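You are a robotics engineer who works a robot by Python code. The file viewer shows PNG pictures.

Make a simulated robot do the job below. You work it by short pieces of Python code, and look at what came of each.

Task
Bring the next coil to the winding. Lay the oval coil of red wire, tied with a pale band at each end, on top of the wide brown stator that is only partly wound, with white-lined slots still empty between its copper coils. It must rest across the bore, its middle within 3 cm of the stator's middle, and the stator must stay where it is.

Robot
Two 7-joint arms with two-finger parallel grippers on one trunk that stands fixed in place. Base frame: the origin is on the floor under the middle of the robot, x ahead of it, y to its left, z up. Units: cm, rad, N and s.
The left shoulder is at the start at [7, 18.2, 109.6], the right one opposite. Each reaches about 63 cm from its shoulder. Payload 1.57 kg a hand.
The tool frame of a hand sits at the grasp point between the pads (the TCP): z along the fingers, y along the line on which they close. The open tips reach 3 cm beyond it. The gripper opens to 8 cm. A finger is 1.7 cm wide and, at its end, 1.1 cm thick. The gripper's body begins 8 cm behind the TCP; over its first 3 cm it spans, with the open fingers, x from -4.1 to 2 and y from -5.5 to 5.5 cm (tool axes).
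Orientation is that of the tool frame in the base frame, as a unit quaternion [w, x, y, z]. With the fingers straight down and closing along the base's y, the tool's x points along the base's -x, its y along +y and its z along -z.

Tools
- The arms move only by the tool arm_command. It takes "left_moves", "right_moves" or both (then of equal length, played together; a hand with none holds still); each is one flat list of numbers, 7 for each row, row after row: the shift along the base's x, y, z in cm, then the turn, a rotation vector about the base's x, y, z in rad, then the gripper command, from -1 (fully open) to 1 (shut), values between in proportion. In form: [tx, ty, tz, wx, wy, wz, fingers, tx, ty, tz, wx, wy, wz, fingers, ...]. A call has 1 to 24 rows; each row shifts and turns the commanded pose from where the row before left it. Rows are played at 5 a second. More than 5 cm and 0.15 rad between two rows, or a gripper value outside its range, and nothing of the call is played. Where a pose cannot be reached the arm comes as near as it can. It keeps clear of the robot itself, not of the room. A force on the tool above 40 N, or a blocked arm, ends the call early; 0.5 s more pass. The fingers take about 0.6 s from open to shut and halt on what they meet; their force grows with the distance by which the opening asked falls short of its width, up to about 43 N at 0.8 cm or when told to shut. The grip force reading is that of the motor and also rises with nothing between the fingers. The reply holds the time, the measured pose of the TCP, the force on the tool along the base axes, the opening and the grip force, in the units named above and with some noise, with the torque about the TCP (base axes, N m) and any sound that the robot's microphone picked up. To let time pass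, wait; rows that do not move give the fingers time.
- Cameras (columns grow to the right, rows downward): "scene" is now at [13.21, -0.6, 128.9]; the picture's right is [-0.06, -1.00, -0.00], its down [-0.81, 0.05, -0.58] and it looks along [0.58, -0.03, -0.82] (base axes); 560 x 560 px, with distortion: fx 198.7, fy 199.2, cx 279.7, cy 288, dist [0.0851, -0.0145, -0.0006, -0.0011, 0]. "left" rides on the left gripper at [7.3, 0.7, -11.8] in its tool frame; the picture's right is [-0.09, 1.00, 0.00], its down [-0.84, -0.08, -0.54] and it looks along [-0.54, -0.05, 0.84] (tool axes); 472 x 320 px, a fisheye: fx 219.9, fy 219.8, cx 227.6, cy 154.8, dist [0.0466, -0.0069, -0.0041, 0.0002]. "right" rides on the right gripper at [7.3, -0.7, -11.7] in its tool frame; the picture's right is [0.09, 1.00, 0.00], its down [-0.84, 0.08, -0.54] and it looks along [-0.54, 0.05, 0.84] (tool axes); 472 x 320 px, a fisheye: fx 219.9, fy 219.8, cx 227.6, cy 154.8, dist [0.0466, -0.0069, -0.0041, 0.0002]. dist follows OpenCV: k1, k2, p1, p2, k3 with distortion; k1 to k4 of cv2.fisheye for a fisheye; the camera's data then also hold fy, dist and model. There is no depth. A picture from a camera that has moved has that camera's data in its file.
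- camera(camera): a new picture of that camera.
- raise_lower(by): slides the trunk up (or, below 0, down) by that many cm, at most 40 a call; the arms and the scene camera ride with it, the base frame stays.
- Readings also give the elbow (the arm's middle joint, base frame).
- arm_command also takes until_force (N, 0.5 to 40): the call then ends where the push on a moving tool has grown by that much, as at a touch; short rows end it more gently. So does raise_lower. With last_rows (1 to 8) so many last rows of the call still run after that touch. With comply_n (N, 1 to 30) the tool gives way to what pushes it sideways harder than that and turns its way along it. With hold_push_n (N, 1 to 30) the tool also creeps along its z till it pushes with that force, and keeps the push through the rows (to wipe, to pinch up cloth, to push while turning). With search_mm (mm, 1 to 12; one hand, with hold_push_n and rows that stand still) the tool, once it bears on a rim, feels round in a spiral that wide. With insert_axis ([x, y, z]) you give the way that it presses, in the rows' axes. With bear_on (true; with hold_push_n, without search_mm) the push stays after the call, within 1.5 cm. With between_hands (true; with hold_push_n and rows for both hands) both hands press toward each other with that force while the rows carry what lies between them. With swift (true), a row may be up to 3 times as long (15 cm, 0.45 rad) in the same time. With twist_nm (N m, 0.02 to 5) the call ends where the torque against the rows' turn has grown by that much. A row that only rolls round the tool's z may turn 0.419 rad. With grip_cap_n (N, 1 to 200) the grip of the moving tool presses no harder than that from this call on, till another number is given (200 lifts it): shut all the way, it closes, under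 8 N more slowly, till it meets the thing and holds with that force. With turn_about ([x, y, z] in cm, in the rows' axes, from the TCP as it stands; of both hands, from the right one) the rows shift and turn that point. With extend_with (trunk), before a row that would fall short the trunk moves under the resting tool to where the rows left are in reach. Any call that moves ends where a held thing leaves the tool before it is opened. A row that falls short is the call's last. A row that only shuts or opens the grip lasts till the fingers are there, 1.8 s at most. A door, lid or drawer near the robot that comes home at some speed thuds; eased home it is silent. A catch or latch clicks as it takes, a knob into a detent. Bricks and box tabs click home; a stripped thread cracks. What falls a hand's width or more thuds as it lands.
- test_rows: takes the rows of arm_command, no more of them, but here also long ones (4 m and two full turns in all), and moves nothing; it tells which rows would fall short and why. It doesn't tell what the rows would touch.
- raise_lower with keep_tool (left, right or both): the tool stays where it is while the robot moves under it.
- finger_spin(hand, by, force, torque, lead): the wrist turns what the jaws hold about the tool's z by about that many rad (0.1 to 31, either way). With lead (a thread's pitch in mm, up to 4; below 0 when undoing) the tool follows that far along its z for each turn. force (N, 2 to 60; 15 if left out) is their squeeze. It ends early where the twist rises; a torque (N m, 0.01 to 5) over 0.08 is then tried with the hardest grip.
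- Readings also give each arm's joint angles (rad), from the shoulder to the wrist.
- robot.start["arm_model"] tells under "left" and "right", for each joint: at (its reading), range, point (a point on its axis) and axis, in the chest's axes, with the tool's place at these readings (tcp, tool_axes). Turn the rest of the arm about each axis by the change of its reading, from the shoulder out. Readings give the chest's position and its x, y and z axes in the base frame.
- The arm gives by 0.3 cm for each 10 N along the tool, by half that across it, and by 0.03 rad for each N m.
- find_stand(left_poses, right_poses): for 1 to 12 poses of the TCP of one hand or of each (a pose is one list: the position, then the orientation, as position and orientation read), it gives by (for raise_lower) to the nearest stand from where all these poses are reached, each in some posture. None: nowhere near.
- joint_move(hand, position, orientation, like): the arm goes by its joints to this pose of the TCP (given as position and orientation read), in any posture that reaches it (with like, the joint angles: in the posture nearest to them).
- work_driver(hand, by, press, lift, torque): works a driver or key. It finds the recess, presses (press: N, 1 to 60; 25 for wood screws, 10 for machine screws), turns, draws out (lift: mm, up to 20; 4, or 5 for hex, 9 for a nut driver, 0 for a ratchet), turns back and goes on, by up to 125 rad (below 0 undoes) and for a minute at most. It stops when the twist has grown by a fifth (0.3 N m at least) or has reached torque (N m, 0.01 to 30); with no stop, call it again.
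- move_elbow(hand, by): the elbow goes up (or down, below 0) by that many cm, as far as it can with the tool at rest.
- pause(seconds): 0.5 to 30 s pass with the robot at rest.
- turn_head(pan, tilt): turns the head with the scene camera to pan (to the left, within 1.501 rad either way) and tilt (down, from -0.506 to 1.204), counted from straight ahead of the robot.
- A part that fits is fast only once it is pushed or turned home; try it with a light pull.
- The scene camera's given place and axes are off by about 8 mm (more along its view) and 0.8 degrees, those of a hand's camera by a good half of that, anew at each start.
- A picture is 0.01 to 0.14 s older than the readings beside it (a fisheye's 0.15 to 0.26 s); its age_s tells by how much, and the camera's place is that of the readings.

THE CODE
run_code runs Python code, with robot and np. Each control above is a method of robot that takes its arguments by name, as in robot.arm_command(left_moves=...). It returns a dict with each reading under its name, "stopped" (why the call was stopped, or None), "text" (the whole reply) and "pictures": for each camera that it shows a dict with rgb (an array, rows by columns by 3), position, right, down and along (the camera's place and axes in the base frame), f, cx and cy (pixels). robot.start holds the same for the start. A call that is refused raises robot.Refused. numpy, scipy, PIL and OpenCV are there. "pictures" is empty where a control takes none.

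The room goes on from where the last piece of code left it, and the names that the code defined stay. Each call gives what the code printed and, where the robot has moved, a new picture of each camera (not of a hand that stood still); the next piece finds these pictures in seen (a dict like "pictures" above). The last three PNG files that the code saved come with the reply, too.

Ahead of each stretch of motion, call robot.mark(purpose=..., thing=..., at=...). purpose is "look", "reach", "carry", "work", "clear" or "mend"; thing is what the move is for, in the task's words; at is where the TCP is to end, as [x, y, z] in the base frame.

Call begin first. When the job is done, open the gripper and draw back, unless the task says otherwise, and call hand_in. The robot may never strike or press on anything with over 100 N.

Request:
begin()

```text
The code runs in /workdir/runs/start0.
time: 0.0
left_position: [42.09, 6.91, 104.94]
left_orientation: [-0.001, 0.0, 1.0, 0.001]
left_contact_force: [-0.1, 0.6, -0.5]
left_ft_torque: [0.01, 0.03, 0.01]
left_opening: 7.99
left_finger_force: 0.0
left_joint angles: [1.899, 0.12, -1.302, 0.871, 1.635, -2.012, 0.81]
left_elbow: [27.75, 18.74, 117.34]
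right_position: [29.78, -23.9, 94.92]
right_orientation: [-0.001, 0.0, 1.0, 0.001]
right_contact_force: [-0.6, -0.1, 0.0]
right_ft_torque: [-0.01, -0.03, 0.0]
right_opening: 8.01
right_finger_force: 0.1
right_joint angles: [1.353, 1.199, -1.004, 2.149, -1.435, 1.916, -2.19]
right_elbow: [16.76, -38.01, 108.58]
trunk travel left (down, up): [-73.4, 20.6]
chest position: [0.33, -0.03, 109.7]
chest axes: [[1.0, -0.0002, -0.0028], [0.0002, 1.0, 0.0011], [0.0028, -0.0011, 1.0]]
head pan, tilt: [-0.058, 0.951]
at 0 s; pictures: scene, right, left
```

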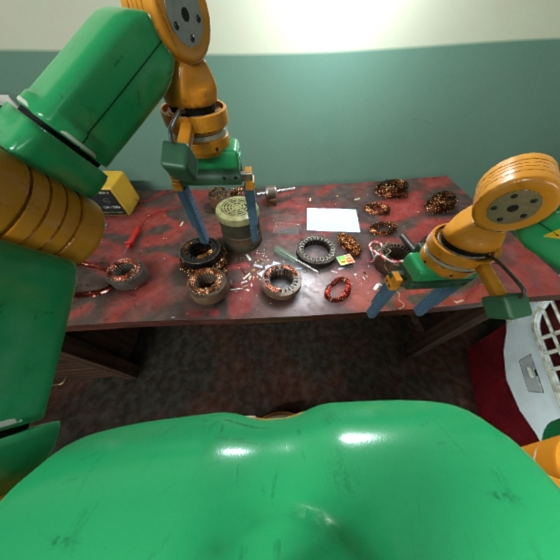

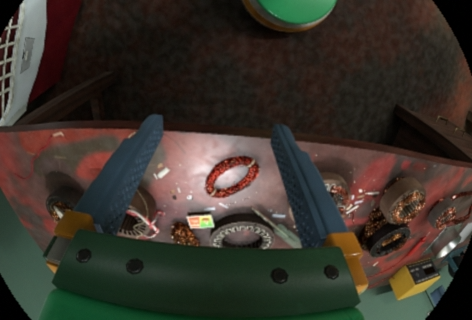

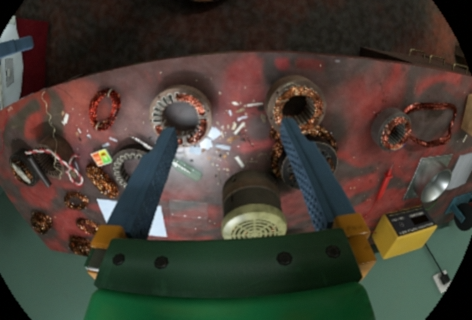

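```python
from PIL import Image
import cv2
S=robot.start
print(S.keys())
P=S['pictures']
for k,p in P.items():
    print(k,{a:(b if a!='rgb' else b.shape) for a,b in p.items()})
def crop(p,box,s,name):
    im=Image.fromarray(p['rgb']).crop(box); im=im.resize((im.width*s,im.height*s),Image.BICUBIC); im.save(name)
crop(P['scene'],(170,180,410,330),5,'a.png')
crop(P['left'],(70,60,350,220),4,'b.png')
crop(P['right'],(160,130,380,260),5,'c.png')
```

```text
dict_keys(['stopped', 'text', 'time', 'left_position', 'left_orientation', 'left_contact_force', 'left_ft_torque', 'left_opening', 'left_finger_force', 'left_joint angles', 'left_elbow', 'right_position', 'right_orientation', 'right_contact_force', 'right_ft_torque', 'right_opening', 'right_finger_force', 'right_joint angles', 'right_elbow', 'trunk travel left (down, up)', 'chest position', 'chest axes', 'head pan, tilt', 'pictures', 'arm_model'])
scene {'position': array([ 13.21,  -0.6 , 128.9 ]), 'right': array([-0.0574, -0.9984, -0.001 ]), 'down': array([-0.8147,  0.0474, -0.5779]), 'along': array([ 0.577 , -0.0324, -0.8161]), 'f': 198.7, 'cx': 279.7, 'cy': 288.0, 'fy': 199.2, 'dist': array([ 0.0851, -0.0145, -0.0006, -0.0011,  0.    ]), 'model': 'radial', 'age_s': 0.047, 'rgb': (560, 560, 3)}
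right {'position': array([ 22.64, -24.6 , 106.44]), 'right': array([-0.0907,  0.9959,  0.0014]), 'down': array([0.8377, 0.0755, 0.541 ]), 'along': array([ 0.5387,  0.0502, -0.8411]), 'f': 219.9, 'cx': 227.6, 'cy': 154.8, 'fy': 219.8, 'dist': array([ 0.0466, -0.0069, -0.0041,  0.0002]), 'model': 'fisheye', 'age_s': 0.216, 'rgb': (320, 472, 3)}
left {'position': array([ 34.82,   7.71, 116.79]), 'right': array([9.120e-02, 9.958e-01, 1.000e-04]), 'down': array([ 0.8377, -0.0767,  0.5407]), 'along': array([ 0.5385, -0.0492, -0.8412]), 'f': 219.9, 'cx': 227.6, 'cy': 154.8, 'fy': 219.8, 'dist': array([ 0.0466, -0.0069, -0.0041,  0.0002]), 'model': 'fisheye', 'age_s': 0.225, 'rgb': (320, 472, 3)}
at 0 s; pictures: a.png, b.png, c.png
```

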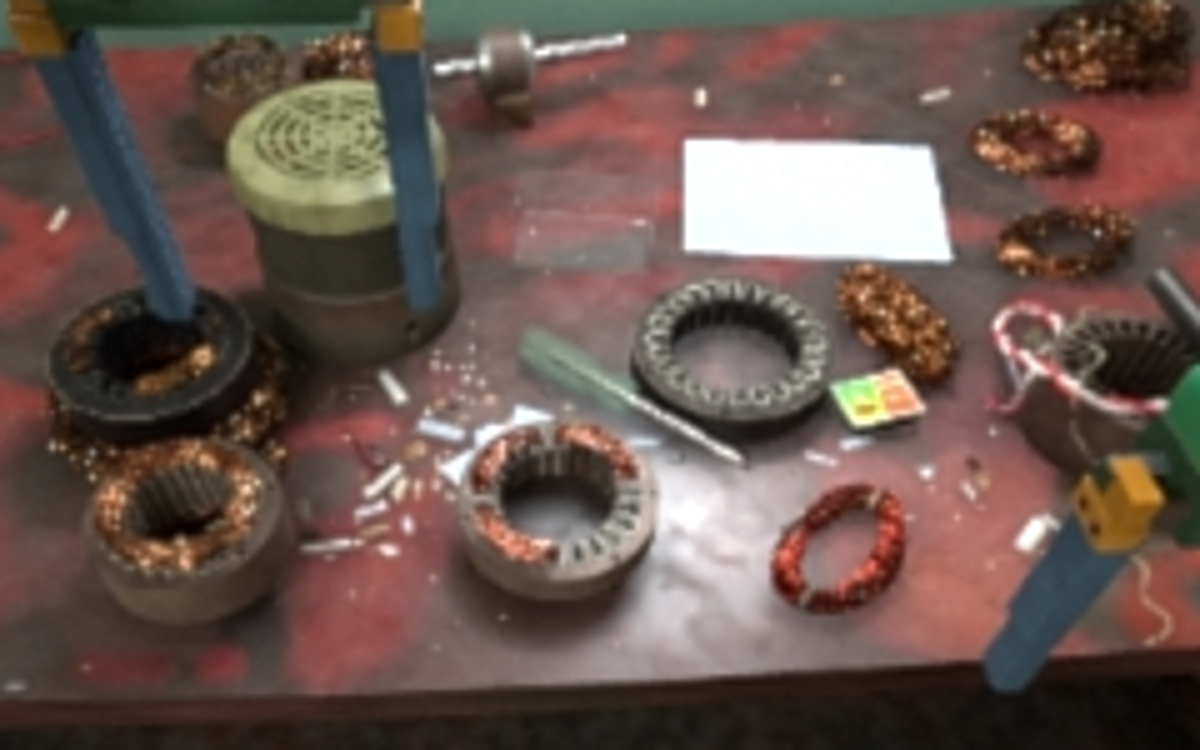

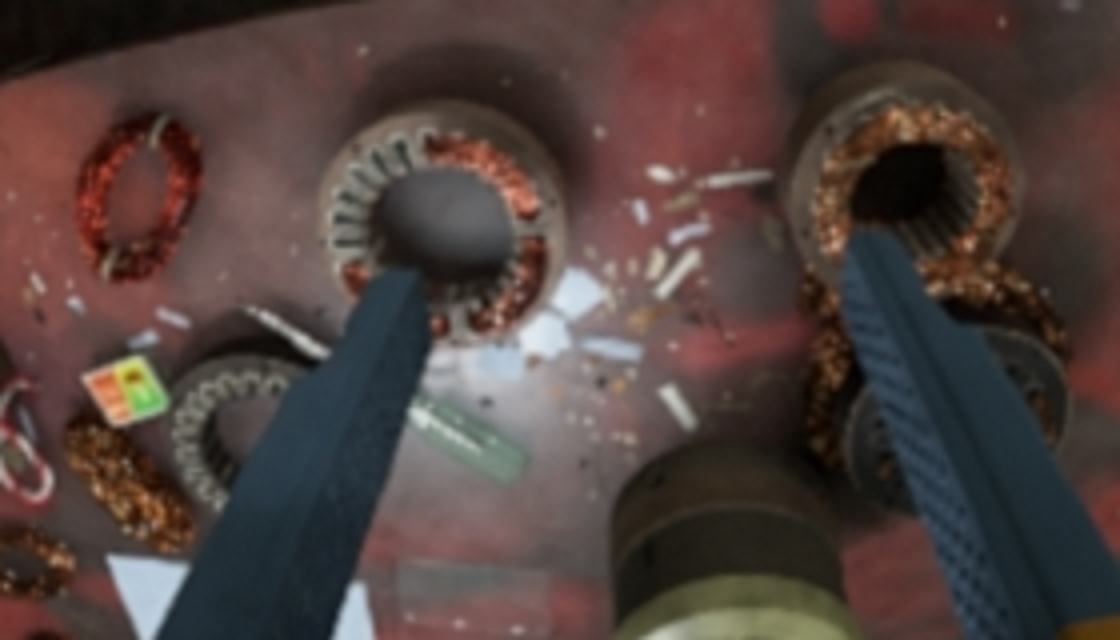

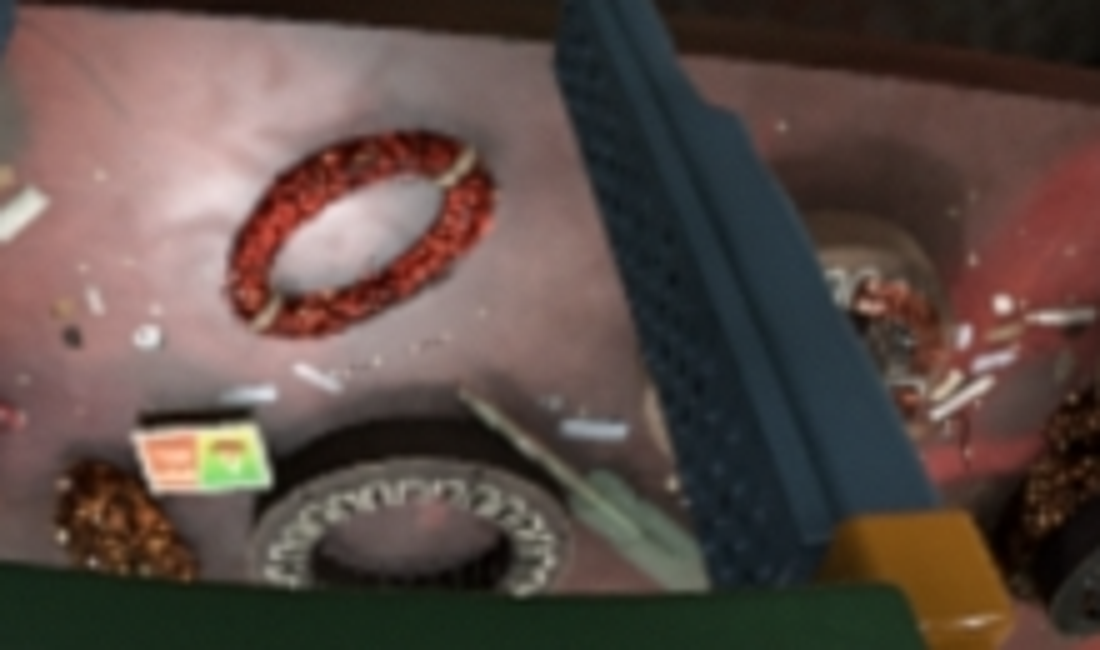

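```python
def ray(p,u,v):
    K=np.array([[p['f'],0,p['cx']],[0,p['fy'],p['cy']],[0,0,1.]])
    pt=np.array([[[u,v]]],float)
    if p['model']=='fisheye': n=cv2.fisheye.undistortPoints(pt,K,np.array(p['dist']).reshape(4,1))[0,0]
    else: n=cv2.undistortPointsIter(pt,K,np.array(p['dist']),None,None,(3,100,1e-9))[0,0]
    d=n[0]*np.array(p['right'])+n[1]*np.array(p['down'])+np.array(p['along'])
    return np.array(p['position'],float),d/np.linalg.norm(d)
def tri(*rs):
    A=np.zeros((3,3));b=np.zeros(3)
    for o,d in rs:
        M=np.eye(3)-np.outer(d,d);A+=M;b+=M@o
    x=np.linalg.solve(A,b)
    return x.round(2),[round(float(np.linalg.norm(np.cross(x-o,d))),2) for o,d in rs]
def onz(p,u,v,z):
    o,d=ray(p,u,v);return o+d*(z-o[2])/d[2]
def proj(p,X):
    X=np.atleast_2d(X)-p['position']
    c=np.stack([X@p['right'],X@p['down'],X@p['along']],1)
    K=np.array([[p['f'],0,p['cx']],[0,p['fy'],p['cy']],[0,0,1.]])
    if p['model']=='fisheye': return cv2.fisheye.projectPoints(c[None],np.zeros(3),np.zeros(3),K,np.array(p['dist']).reshape(4,1))[0].reshape(-1,2)
    return cv2.projectPoints(c,np.zeros(3),np.zeros(3),K,np.array(p['dist']))[0].reshape(-1,2)
sa=lambda x,y:ray(P['scene'],170+(x+.5)/5-.5,180+(y+.5)/5-.5)
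lb=lambda x,y:ray(P['left'],70+(x+.5)/4-.5,60+(y+.5)/4-.5)
rc=lambda x,y:ray(P['right'],160+(x+.5)/5-.5,130+(y+.5)/5-.5)
print('band near',tri(sa(806,598),lb(158,130),rc(460,168)))
print('band far',tri(sa(874,497),lb(113,262),rc(266,315)))
print('matchbox',tri(sa(877,397),lb(125,391),rc(203,458)))
print('screwdriver tip',tri(sa(745,463),lb(248,310),rc(462,392)))
print('chip',tri(sa(821,458),lb(173,318),rc(317,377)))
print('chip2',tri(sa(856,442),lb(143,340),rc(250,395)))
print('chip3',tri(sa(330,546),lb(738,179),rc(1062,316)))
print('stator top',tri(sa(556,492),lb(445,235)))
crop(P['left'],(350,70,472,190),7,'a.png')
crop(P['scene'],(60,240,180,320),8,'b.png')
crop(P['scene'],(250,250,370,320),10,'c.png')
```

```text
band near (array([ 44.24, -18.21,  75.69]), [1.17, 0.77, 0.53])
band far (array([ 51.73, -24.39,  75.39]), [1.4, 1.18, 0.49])
matchbox (array([ 60.2 , -26.72,  75.79]), [1.46, 1.09, 0.53])
screwdriver tip (array([ 55.55, -16.35,  75.31]), [1.16, 0.83, 0.41])
chip (array([ 56.17, -22.15,  74.34]), [1.38, 1.01, 0.52])
chip2 (array([ 57.42, -24.89,  74.41]), [1.37, 1.05, 0.5])
chip3 (array([50.81, 11.63, 74.76]), [0.98, 0.59, 0.48])
stator top (array([49.3 , -2.36, 82.14]), [0.77, 0.77])
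at 0 s; pictures: a.png, b.png, c.png
```

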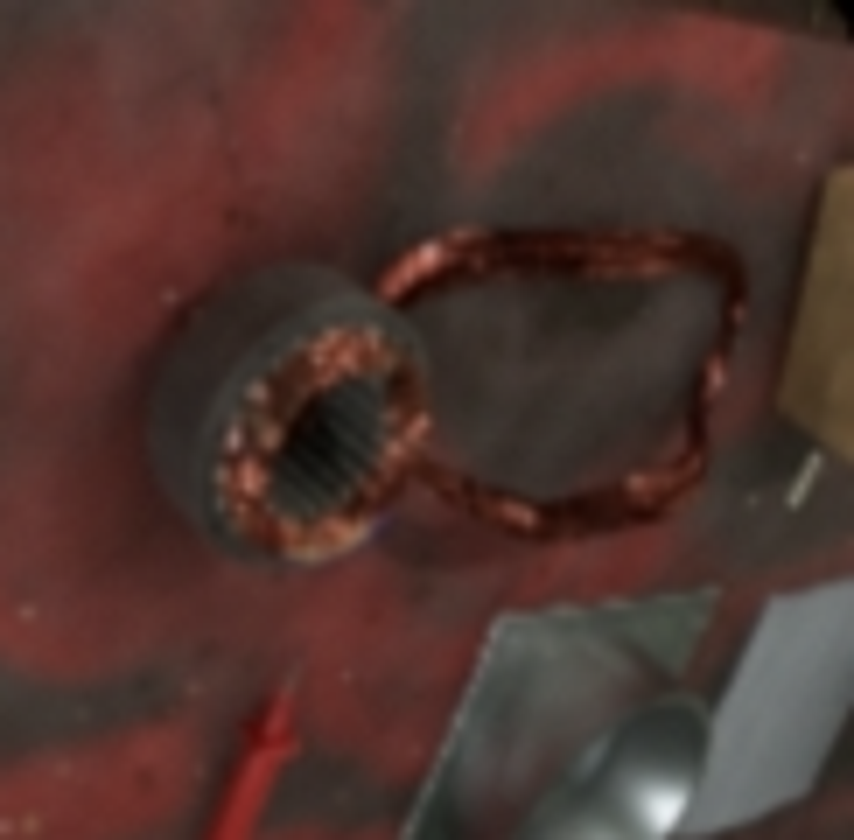

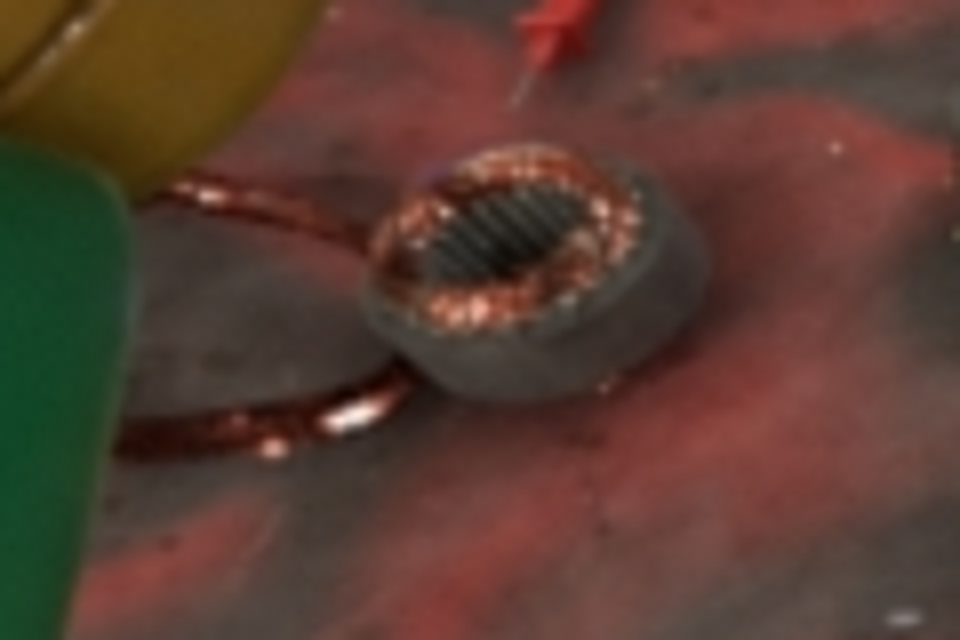

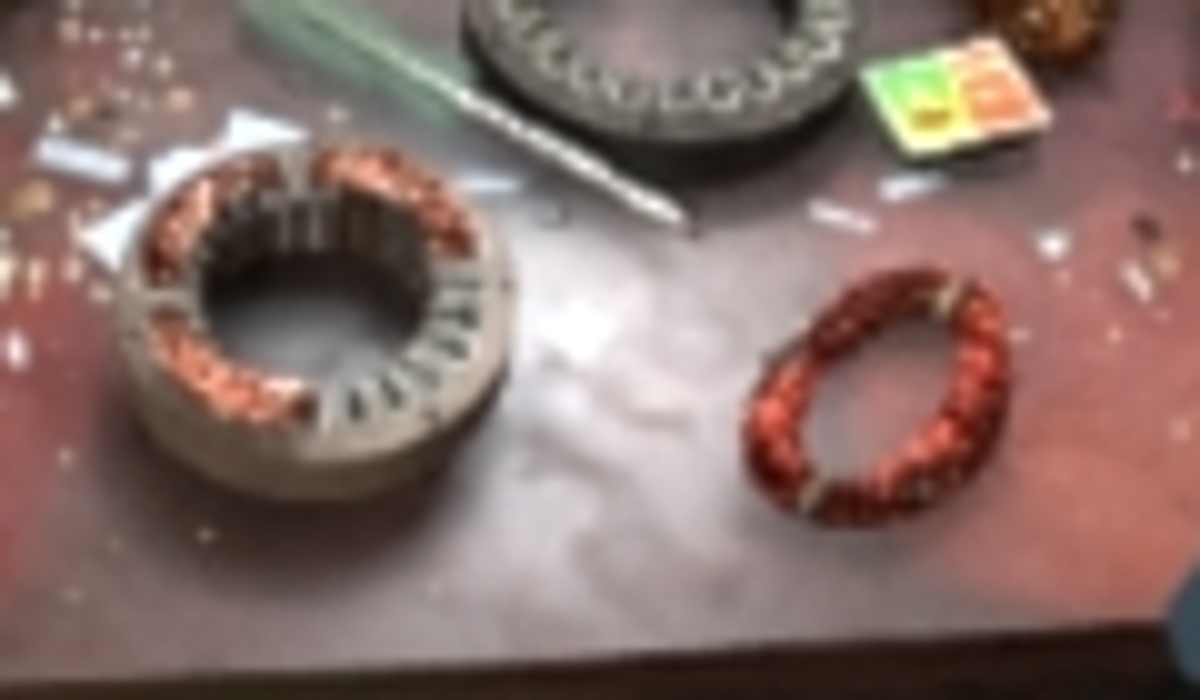

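```python
def avg(cam,n=5):
    ps=[robot.camera(camera=cam)['pictures'][cam] for i in range(n)]
    p=dict(ps[-1]); p['rgb']=np.mean([q['rgb'].astype(float) for q in ps],0).round().astype(np.uint8)
    for k in ['position','right','down','along']: p[k]=np.mean([q[k] for q in ps],0)
    return p
A0={c:avg(c) for c in ['scene','left','right']}
def ortho(p,x0,x1,y0,y1,z,s=20):
    xs=np.arange(x1,x0,-1/s); ys=np.arange(y1,y0,-1/s)
    X,Y=np.meshgrid(xs,ys,indexing='ij')
    uv=proj(p,np.stack([X.ravel(),Y.ravel(),np.full(X.size,z)],1)).astype(np.float32)
    im=cv2.remap(p['rgb'],uv[:,0].reshape(X.shape),uv[:,1].reshape(X.shape),cv2.INTER_CUBIC)
    return im
for c,n in zip(['scene','left','right'],'abc'):
    Image.fromarray(ortho(A0[c],36,68,-38,18,74.5)).save(n+'.png')
```

```text
at 0 s; pictures: a.png, b.png, c.png
```

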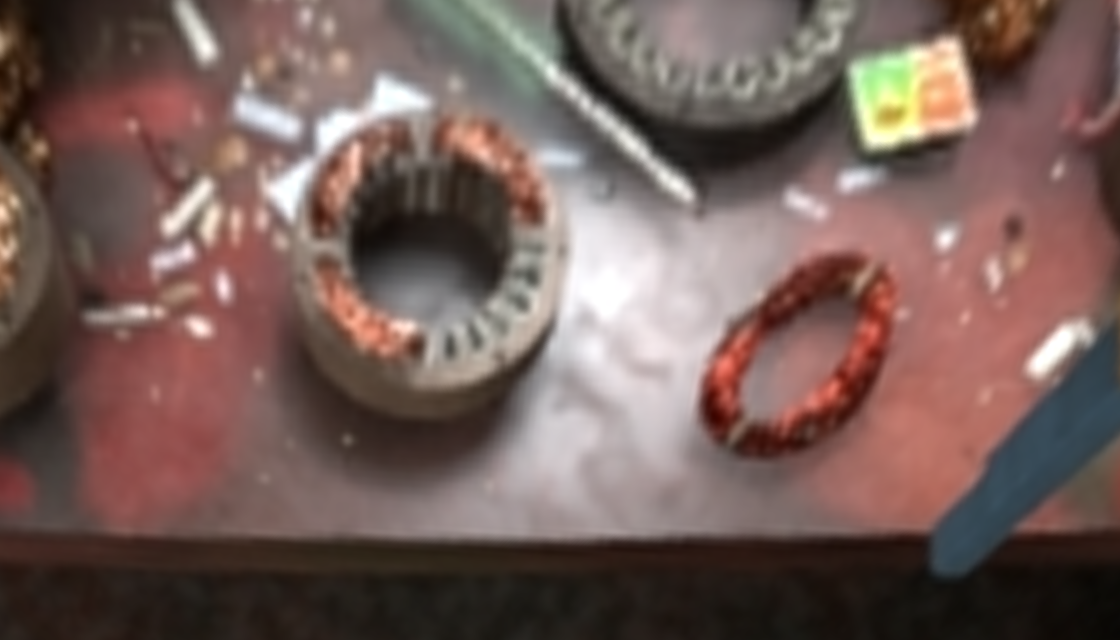

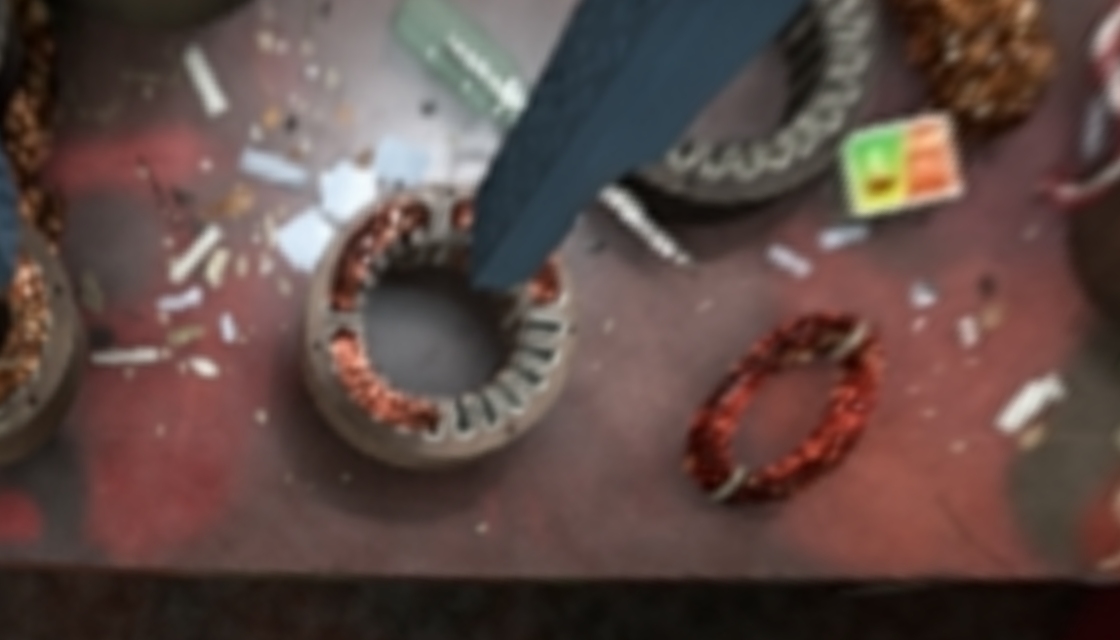

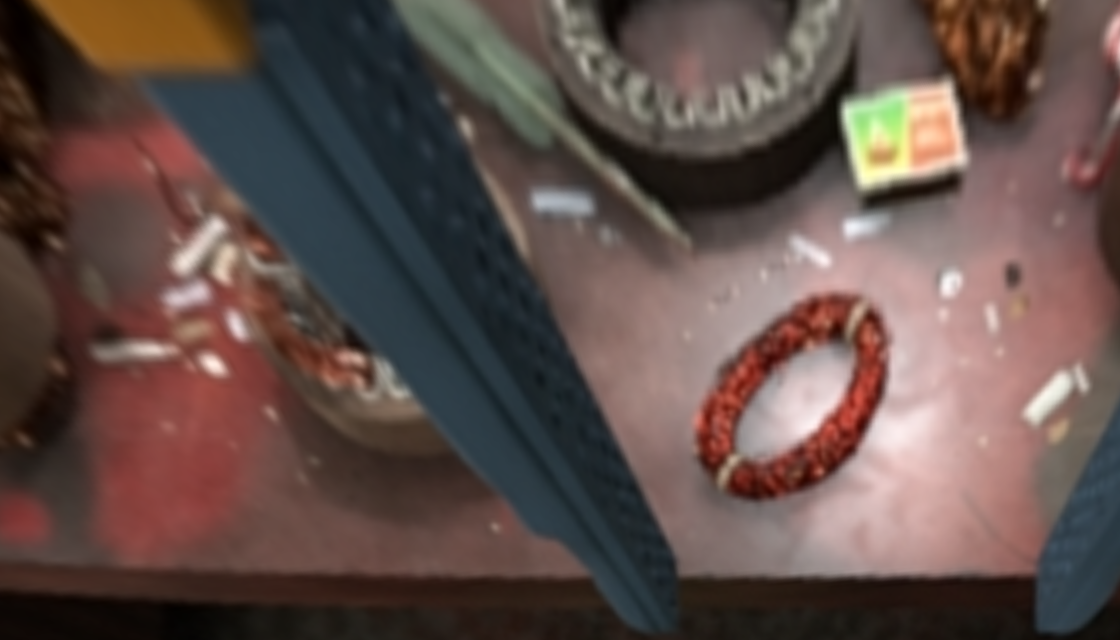

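```python
print(S['arm_model']['right'])
r0=np.array(S['right_position'])
way=[np.array(w) for w in [(45.8,-23.8,85),(45.8,-23.8,77.8),(45.8,-22,88),(46.7,-4.7,88),(46.7,-4.7,83.5)]]
rows=[];prev=r0
for i,w in enumerate(way):
    rows+=list(w-prev)+[0,0,-0.70 if i==0 else 0,0];prev=w
print(robot.test_rows(right_moves=[float(x) for x in rows])['text'])
lrows=[-2,12,0,0,0,0,-1]+[0,0,0,0,0,0,-1]*4
print(robot.test_rows(right_moves=[float(x) for x in rows],left_moves=lrows)['text'])
```

```text
{'at': [1.3528, 1.19904, -1.00287, 2.14833, -1.43553, 1.91724, -2.19021], 'range': [[-1.15192, 2.96706], [-0.40143, 2.56563], [-2.56563, 2.56563], [0.03491, 2.51327], [-2.86234, 2.86234], [-2.00713, 2.00713], [-3.00197, 3.00197]], 'point': [[6.7, -12.86, 0.01], [6.7, -18.08, 0.02], [9.02, -24.19, -0.48], [16.42, -37.74, -0.85], [21.69, -34.18, 1.64], [29.16, -23.68, 6.32], [29.19, -23.69, 0.82]], 'axis': [[0.0, -1.0, 0.0011], [-0.2136, -0.0011, -0.9769], [0.3549, -0.9318, -0.0766], [-0.3094, -0.1943, 0.9309], [0.5455, 0.7656, 0.3411], [-0.8136, 0.5815, -0.0041], [0.0043, -0.001, -1.0]], 'slides': [False, False, False, False, False, False, False], 'tcp': [29.25, -23.7, -14.68], 'tool_axes': [[-1.0, 0.0011, -0.0043], [0.0011, 1.0, -0.001], [0.0043, -0.001, -1.0]]}
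every row is in reach
every row is in reach
at 0 s; pictures: scene
```

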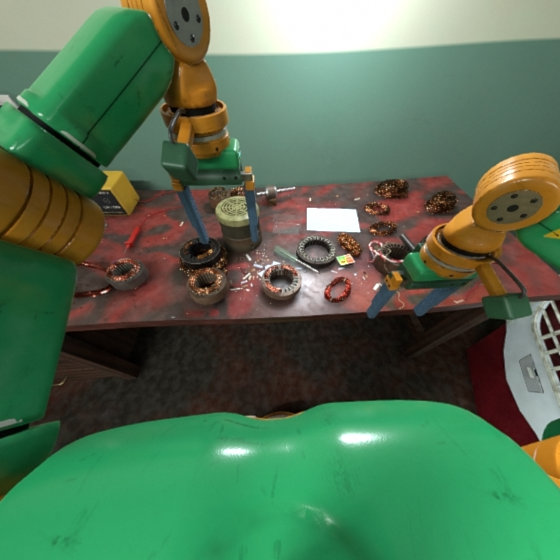

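```python
from scipy.spatial.transform import Rotation as Rot
def ease(n):
    t=np.linspace(0,1,n+1); return t*t*(3-2*t)
def rows_from(pts,rots,gs):
    out=[]
    for i in range(1,len(pts)):
        out+=list(pts[i]-pts[i-1])+list(rots[i]-rots[i-1])+[gs[i]]
    return [float(x) for x in out]
def bez(cp,s):
    cp=[np.array(c,float) for c in cp]
    from math import comb
    n=len(cp)-1
    return np.array([sum(comb(n,k)*(1-t)**(n-k)*t**k*cp[k] for k in range(n+1)) for t in s])
s=ease(10)
goal=[45.8,-23.8,84.0]
R=rows_from(bez([r0,[43,-23.8,92],goal],s),np.outer(s,[0,0,-0.70]),-1+0.95*s)
l0=np.array(S['left_position'])
L=rows_from(bez([l0,l0+[-2,11,0]],s),np.zeros((11,3)),-np.ones(11))
robot.mark(purpose="reach",thing="oval coil of red wire",at=[45.8,-23.8,77.8])
r=robot.arm_command(right_moves=R,left_moves=L)
print(r['text'])
```

```text
time: 3.2
left_position: [39.86, 18.22, 105.02]
left_orientation: [-0.002, 0.0, 1.0, 0.001]
left_contact_force: [-0.2, 0.5, -0.3]
left_ft_torque: [0.0, -0.01, -0.03]
left_opening: 7.99
left_finger_force: 0.0
left_joint angles: [2.115, 0.609, -1.709, 1.286, 1.953, -1.866, 0.702]
left_elbow: [23.72, 28.71, 119.16]
right_position: [45.6, -23.7, 83.71]
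right_orientation: [0.0, 0.344, 0.939, -0.001]
right_contact_force: [1.0, 0.0, -0.2]
right_ft_torque: [-0.01, -0.04, 0.03]
right_opening: 4.29
right_finger_force: 0.1
right_joint angles: [1.316, 0.607, -1.286, 1.009, -1.822, 1.571, -2.07]
right_elbow: [25.74, -29.07, 105.4]
left joints allow a turn about the tool's z of: [3.665, -2.618]
right joints allow a turn about the tool's z of: [5.236, -0.873]
trunk travel left (down, up): [-73.4, 20.6]
chest position: [0.35, 0.06, 109.68]
chest axes: [[1.0, 0.0, -0.0033], [0.0, 1.0, 0.0001], [0.0033, -0.0001, 1.0]]
head pan, tilt: [-0.058, 0.951]
at 3 s; pictures: scene, right, left
```

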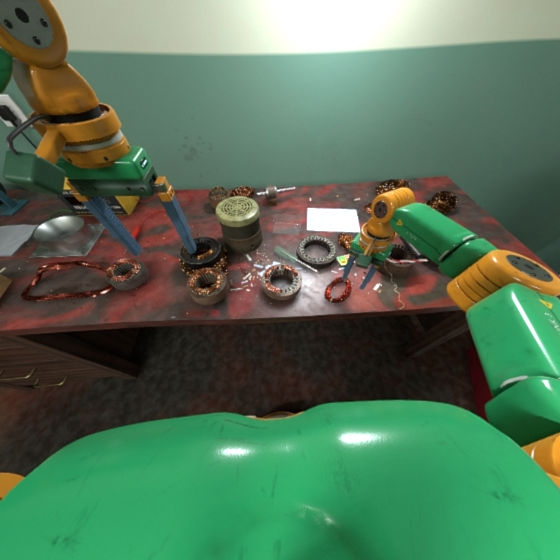

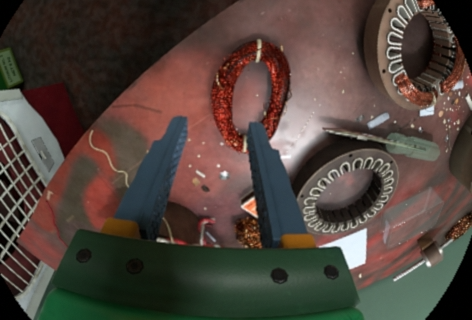

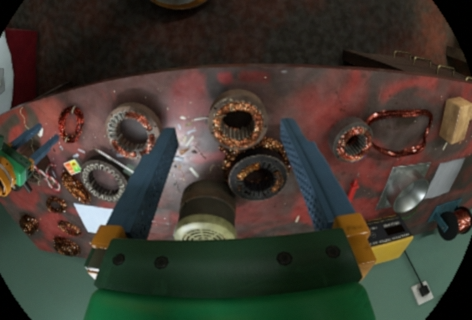

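```python
A1={c:avg(c) for c in ['left','right']}
print(A1['right']['position'],A1['left']['position'])
Image.fromarray(ortho(A1['right'],36,68,-38,18,74.5)).save('a.png')
Image.fromarray(ortho(A1['left'],36,68,-38,18,74.5)).save('b.png')
crop(A1['right'],(150,0,472,220),4,'c.png')
```

```text
[ 39.66 -19.47  95.59] [ 32.52  18.8  116.72]
at 3 s; pictures: a.png, b.png, c.png
```

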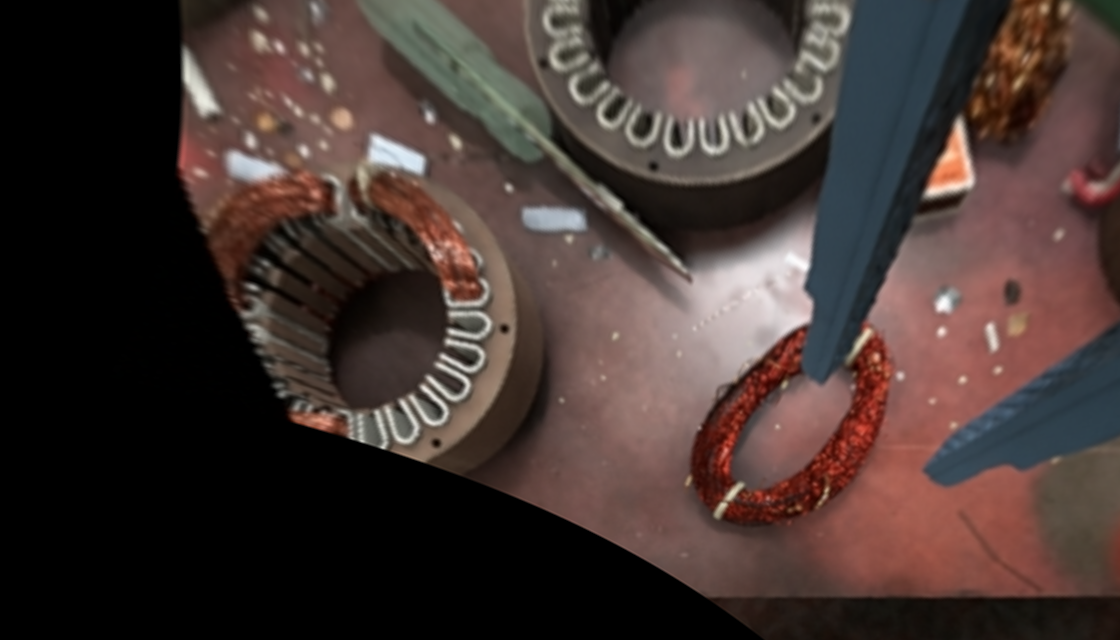

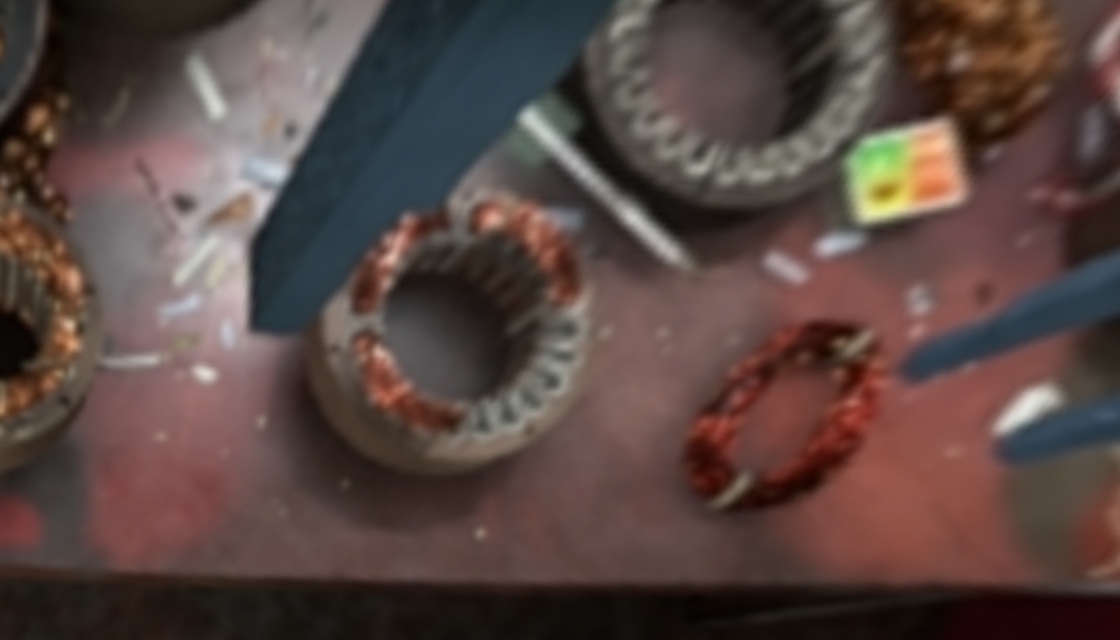

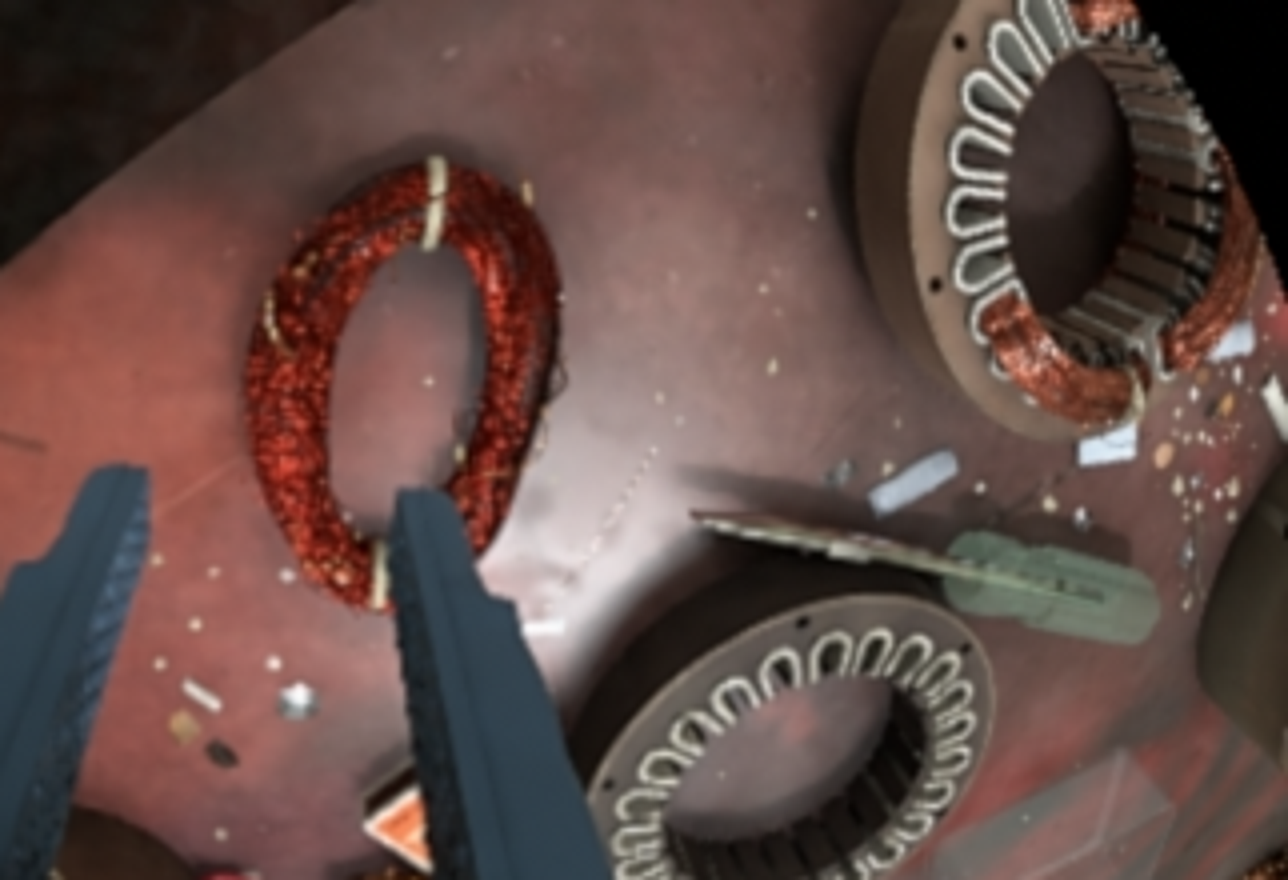

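```python
from scipy.optimize import least_squares
V={'S':A0['scene'],'L0':A0['left'],'R0':A0['right'],'R1':A1['right'],'L1':A1['left']}
F={
1:dict(S=(946,238),L0=(922,295),R0=(950,283),R1=(947,299),L1=(918,299)),
2:dict(S=(1013,226),L0=(987,285),R0=(1012,274),R1=(1012,291),L1=(984,293)),
3:dict(S=(1017,258),L0=(991,316),R0=(1018,305),R1=(1017,324)),
4:dict(S=(994,272),L0=(968,330),R0=(992,317),R1=(992,336)),
5:dict(S=(1058,167),R0=(1060,219),R1=(1059,235),L0=(1030,232)),
6:dict(R0=(943,314),R1=(941,331)),
7:dict(R0=(998,351),R1=(997,370)),
8:dict(R0=(562,202),R1=(554,219)),
10:dict(S=(195,30),L0=(206,80),R1=(198,83),L1=(207,88)),
11:dict(S=(806,203),L0=(789,261),R0=(810,251),L1=(785,266)),
12:dict(S=(860,180),L0=(843,237),R0=(866,226),L1=(840,243)),
13:dict(S=(490,485),L0=(482,527),R0=(496,526),L1=(480,533)),
14:dict(S=(347,439),L0=(346,477),L1=(345,484)),
15:dict(S=(258,375),L0=(261,416),R0=(270,412),L1=(261,422)),
16:dict(S=(198,325),L0=(204,367),R0=(211,364),L1=(204,374)),
17:dict(S=(173,260),L0=(180,300),R0=(186,295),L1=(181,306)),
18:dict(S=(223,287),L0=(227,328),R0=(237,324),L1=(228,333)),
19:dict(R0=(610,236),R1=(598,253),L0=(597,246),S=(605,192)),
20:dict(S=(265,72),L0=(272,118),R1=(266,122),L1=(272,125)),
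21:dict(S=(339,62),R1=(342,119)),
'bn':dict(S=(738,432),L0=(730,485),R0=(728,472),R1=(729,500),L1=(735,491)),
'bf':dict(S=(868,277),L0=(850,340),R0=(857,318),R1=(860,347),L1=(855,345)),
'h1':dict(R1=(504,328),L0=(563,298),S=(560,232)),
'h2':dict(R1=(436,442),L0=(515,423),S=(503,357)),
}
obs=[]
for k,d in F.items():
    for v,(c,rw) in d.items():
        obs.append((k,v,proj(V[v],np.array([68-rw/20,18-c/20,74.5]))[0]))
def corr(p,q):
    M=np.stack([p['right'],p['down'],p['along']],1)
    M2=M@Rot.from_rotvec(q[3:]).as_matrix()
    o=dict(p);o['position']=p['position']+M@q[:3];o['right'],o['down'],o['along']=M2.T
    return o
keys=list(F)
def unpack(x): return {'S':x[0:6],'L':x[6:12],'R':x[12:18]},x[18],dict(zip(keys,x[19:19+3*len(keys)].reshape(-1,3))),dict(zip(V,x[19+3*len(keys):].reshape(-1,6)))
def res(x):
    Q,zt,X,E=unpack(x)
    C={v:corr(V[v],Q[v[0]]+E[v]) for v in V}
    o=[(proj(C[v],X[k])[0]-uv)/0.5 for k,v,uv in obs]
    o.append(Q['S']/np.array([.5,.5,.9,.009,.009,.009]))
    for c in 'LR': o.append(Q[c]/np.array([.3,.3,.45,.005,.005,.005]))
    for v in V: o.append(E[v]/np.array([.05,.05,.05,.0015,.0015,.0015]))
    o.append([(X[k][2]-zt-0.05)/0.1 for k in keys if isinstance(k,int)])
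    return np.concatenate(o)
x0=np.concatenate([np.zeros(18),[75.5]]+[[68-list(F[k].values())[-1][1]/20,18-list(F[k].values())[-1][0]/20,75.5] for k in keys]+[np.zeros(6*len(V))])
sol=least_squares(res,x0,loss='soft_l1',f_scale=2,x_scale='jac')
Q,zt,X,E=unpack(sol.x)
cov=np.linalg.inv(sol.jac.T@sol.jac)
np.set_printoptions(precision=3,suppress=True)
print(Q,zt,np.sqrt(cov[18,18]),np.std(sol.fun))
for k in ['bn','bf','h1','h2']: print(k,X[k])
C={v:corr(V[v],Q[v[0]]+E[v]) for v in V}
def grid(im,x1,y1,s):
    im=im.copy()
    for i in range(0,im.shape[0]//s+1,2):
        cv2.line(im,(0,i*s),(12,i*s),(255,255,0));cv2.putText(im,str(x1-i),(14,i*s+4),0,.4,(255,255,0))
        for j in range(0,im.shape[1]//s+1,2): cv2.circle(im,(j*s,i*s),1,(0,255,255),-1)
    for j in range(0,im.shape[1]//s+1,2): cv2.putText(im,str(y1-j),(j*s-10,12),0,.4,(255,255,0))
    return im
Image.fromarray(np.hstack([grid(ortho(C[v],38,54,-30,-14,zt+0.9,40),54,-14,40) for v in ['R0','R1']])).save('a.png')
zs=(X['h1'][2]+X['h2'][2])/2
ims=[grid(ortho(C[v],40,56,-10,6,zs,32),56,6,32) for v in ['S','L0','L1','R1']]
Image.fromarray(np.vstack([np.hstack(ims[:2]),np.hstack(ims[2:])])).save('b.png')
```

```text
{'S': array([-0.004,  1.113,  0.56 , -0.007,  0.004,  0.01 ]), 'L': array([-0.19 , -0.023, -0.592, -0.003, -0.002, -0.007]), 'R': array([0.765, 0.222, 0.225, 0.002, 0.003, 0.   ])} 75.31848203935243 0.35819022263943656 0.9510091034752273
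bn [ 43.325 -18.01   76.389]
bf [ 50.305 -23.935  76.458]
h1 [50.235 -8.893 78.231]
h2 [45.286 -6.618 78.921]
at 3 s; pictures: a.png, b.png
```

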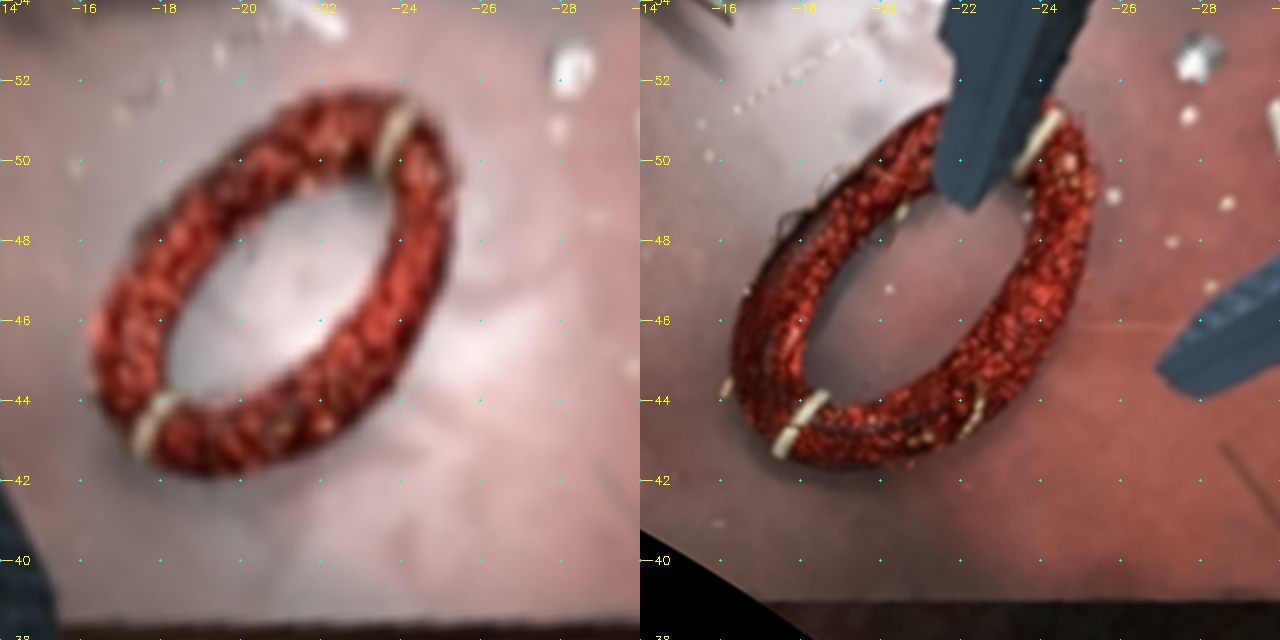

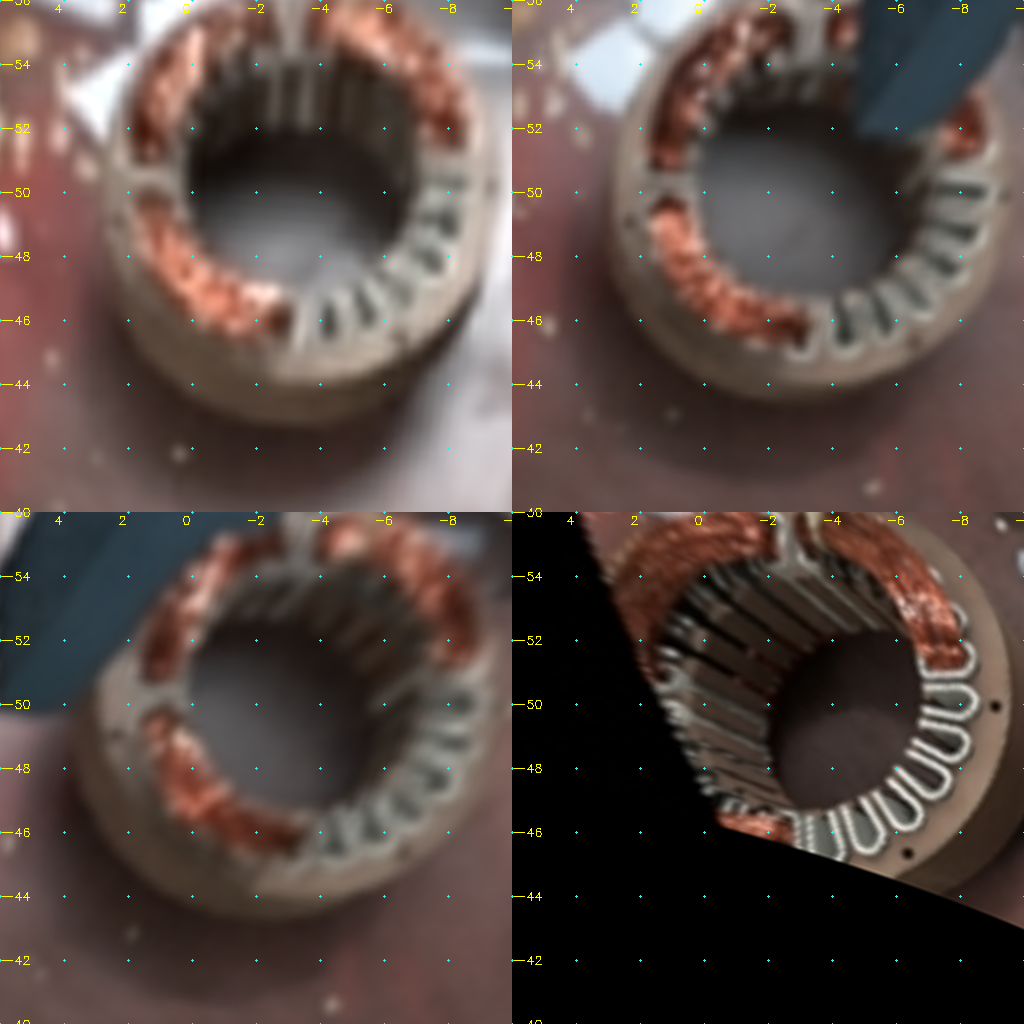

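```python
p=np.array(r['right_position'])
g=np.array([45.15,-23.0,79.4])
s=ease(6)
R=rows_from(bez([p,[g[0],g[1],81.5],g],s),np.zeros((7,3)),np.full(7,-0.05))
robot.mark(purpose="reach",thing="oval coil of red wire",at=[45.15,-23.0,78.5])
r=robot.arm_command(right_moves=R)
print(r['text'])
A2=avg('right')
c2=corr(A2,Q['R'])
Image.fromarray(np.hstack([grid(ortho(c,40,58,-33,-14,zt,32),58,-14,32) for c in [C['R1'],c2]])).save('a.png')
crop(A2,(120,20,340,200),5,'b.png')
```

```text
time: 4.8
left_position: [39.88, 18.23, 105.02]
left_orientation: [-0.002, 0.0, 1.0, 0.001]
left_contact_force: [-0.8, 0.5, -0.5]
left_ft_torque: [-0.03, 0.02, 0.02]
left_opening: 7.99
left_finger_force: 0.0
left_joint angles: [2.115, 0.609, -1.709, 1.285, 1.953, -1.866, 0.702]
left_elbow: [23.72, 28.71, 119.16]
right_position: [45.18, -22.98, 79.57]
right_orientation: [-0.002, 0.344, 0.939, -0.001]
right_contact_force: [0.3, 0.0, 0.2]
right_ft_torque: [0.01, 0.03, 0.01]
right_opening: 4.29
right_finger_force: 0.0
right_joint angles: [1.222, 0.574, -1.311, 0.97, -1.848, 1.459, -2.068]
right_elbow: [25.78, -27.99, 103.49]
right joints allow a turn about the tool's z of: [5.236, -0.873]
trunk travel left (down, up): [-73.4, 20.6]
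chest position: [0.36, 0.06, 109.68]
chest axes: [[1.0, 0.0, -0.0033], [0.0, 1.0, 0.0002], [0.0033, -0.0002, 1.0]]
head pan, tilt: [-0.058, 0.951]
at 5 s; pictures: scene, right, a.png, b.png
```

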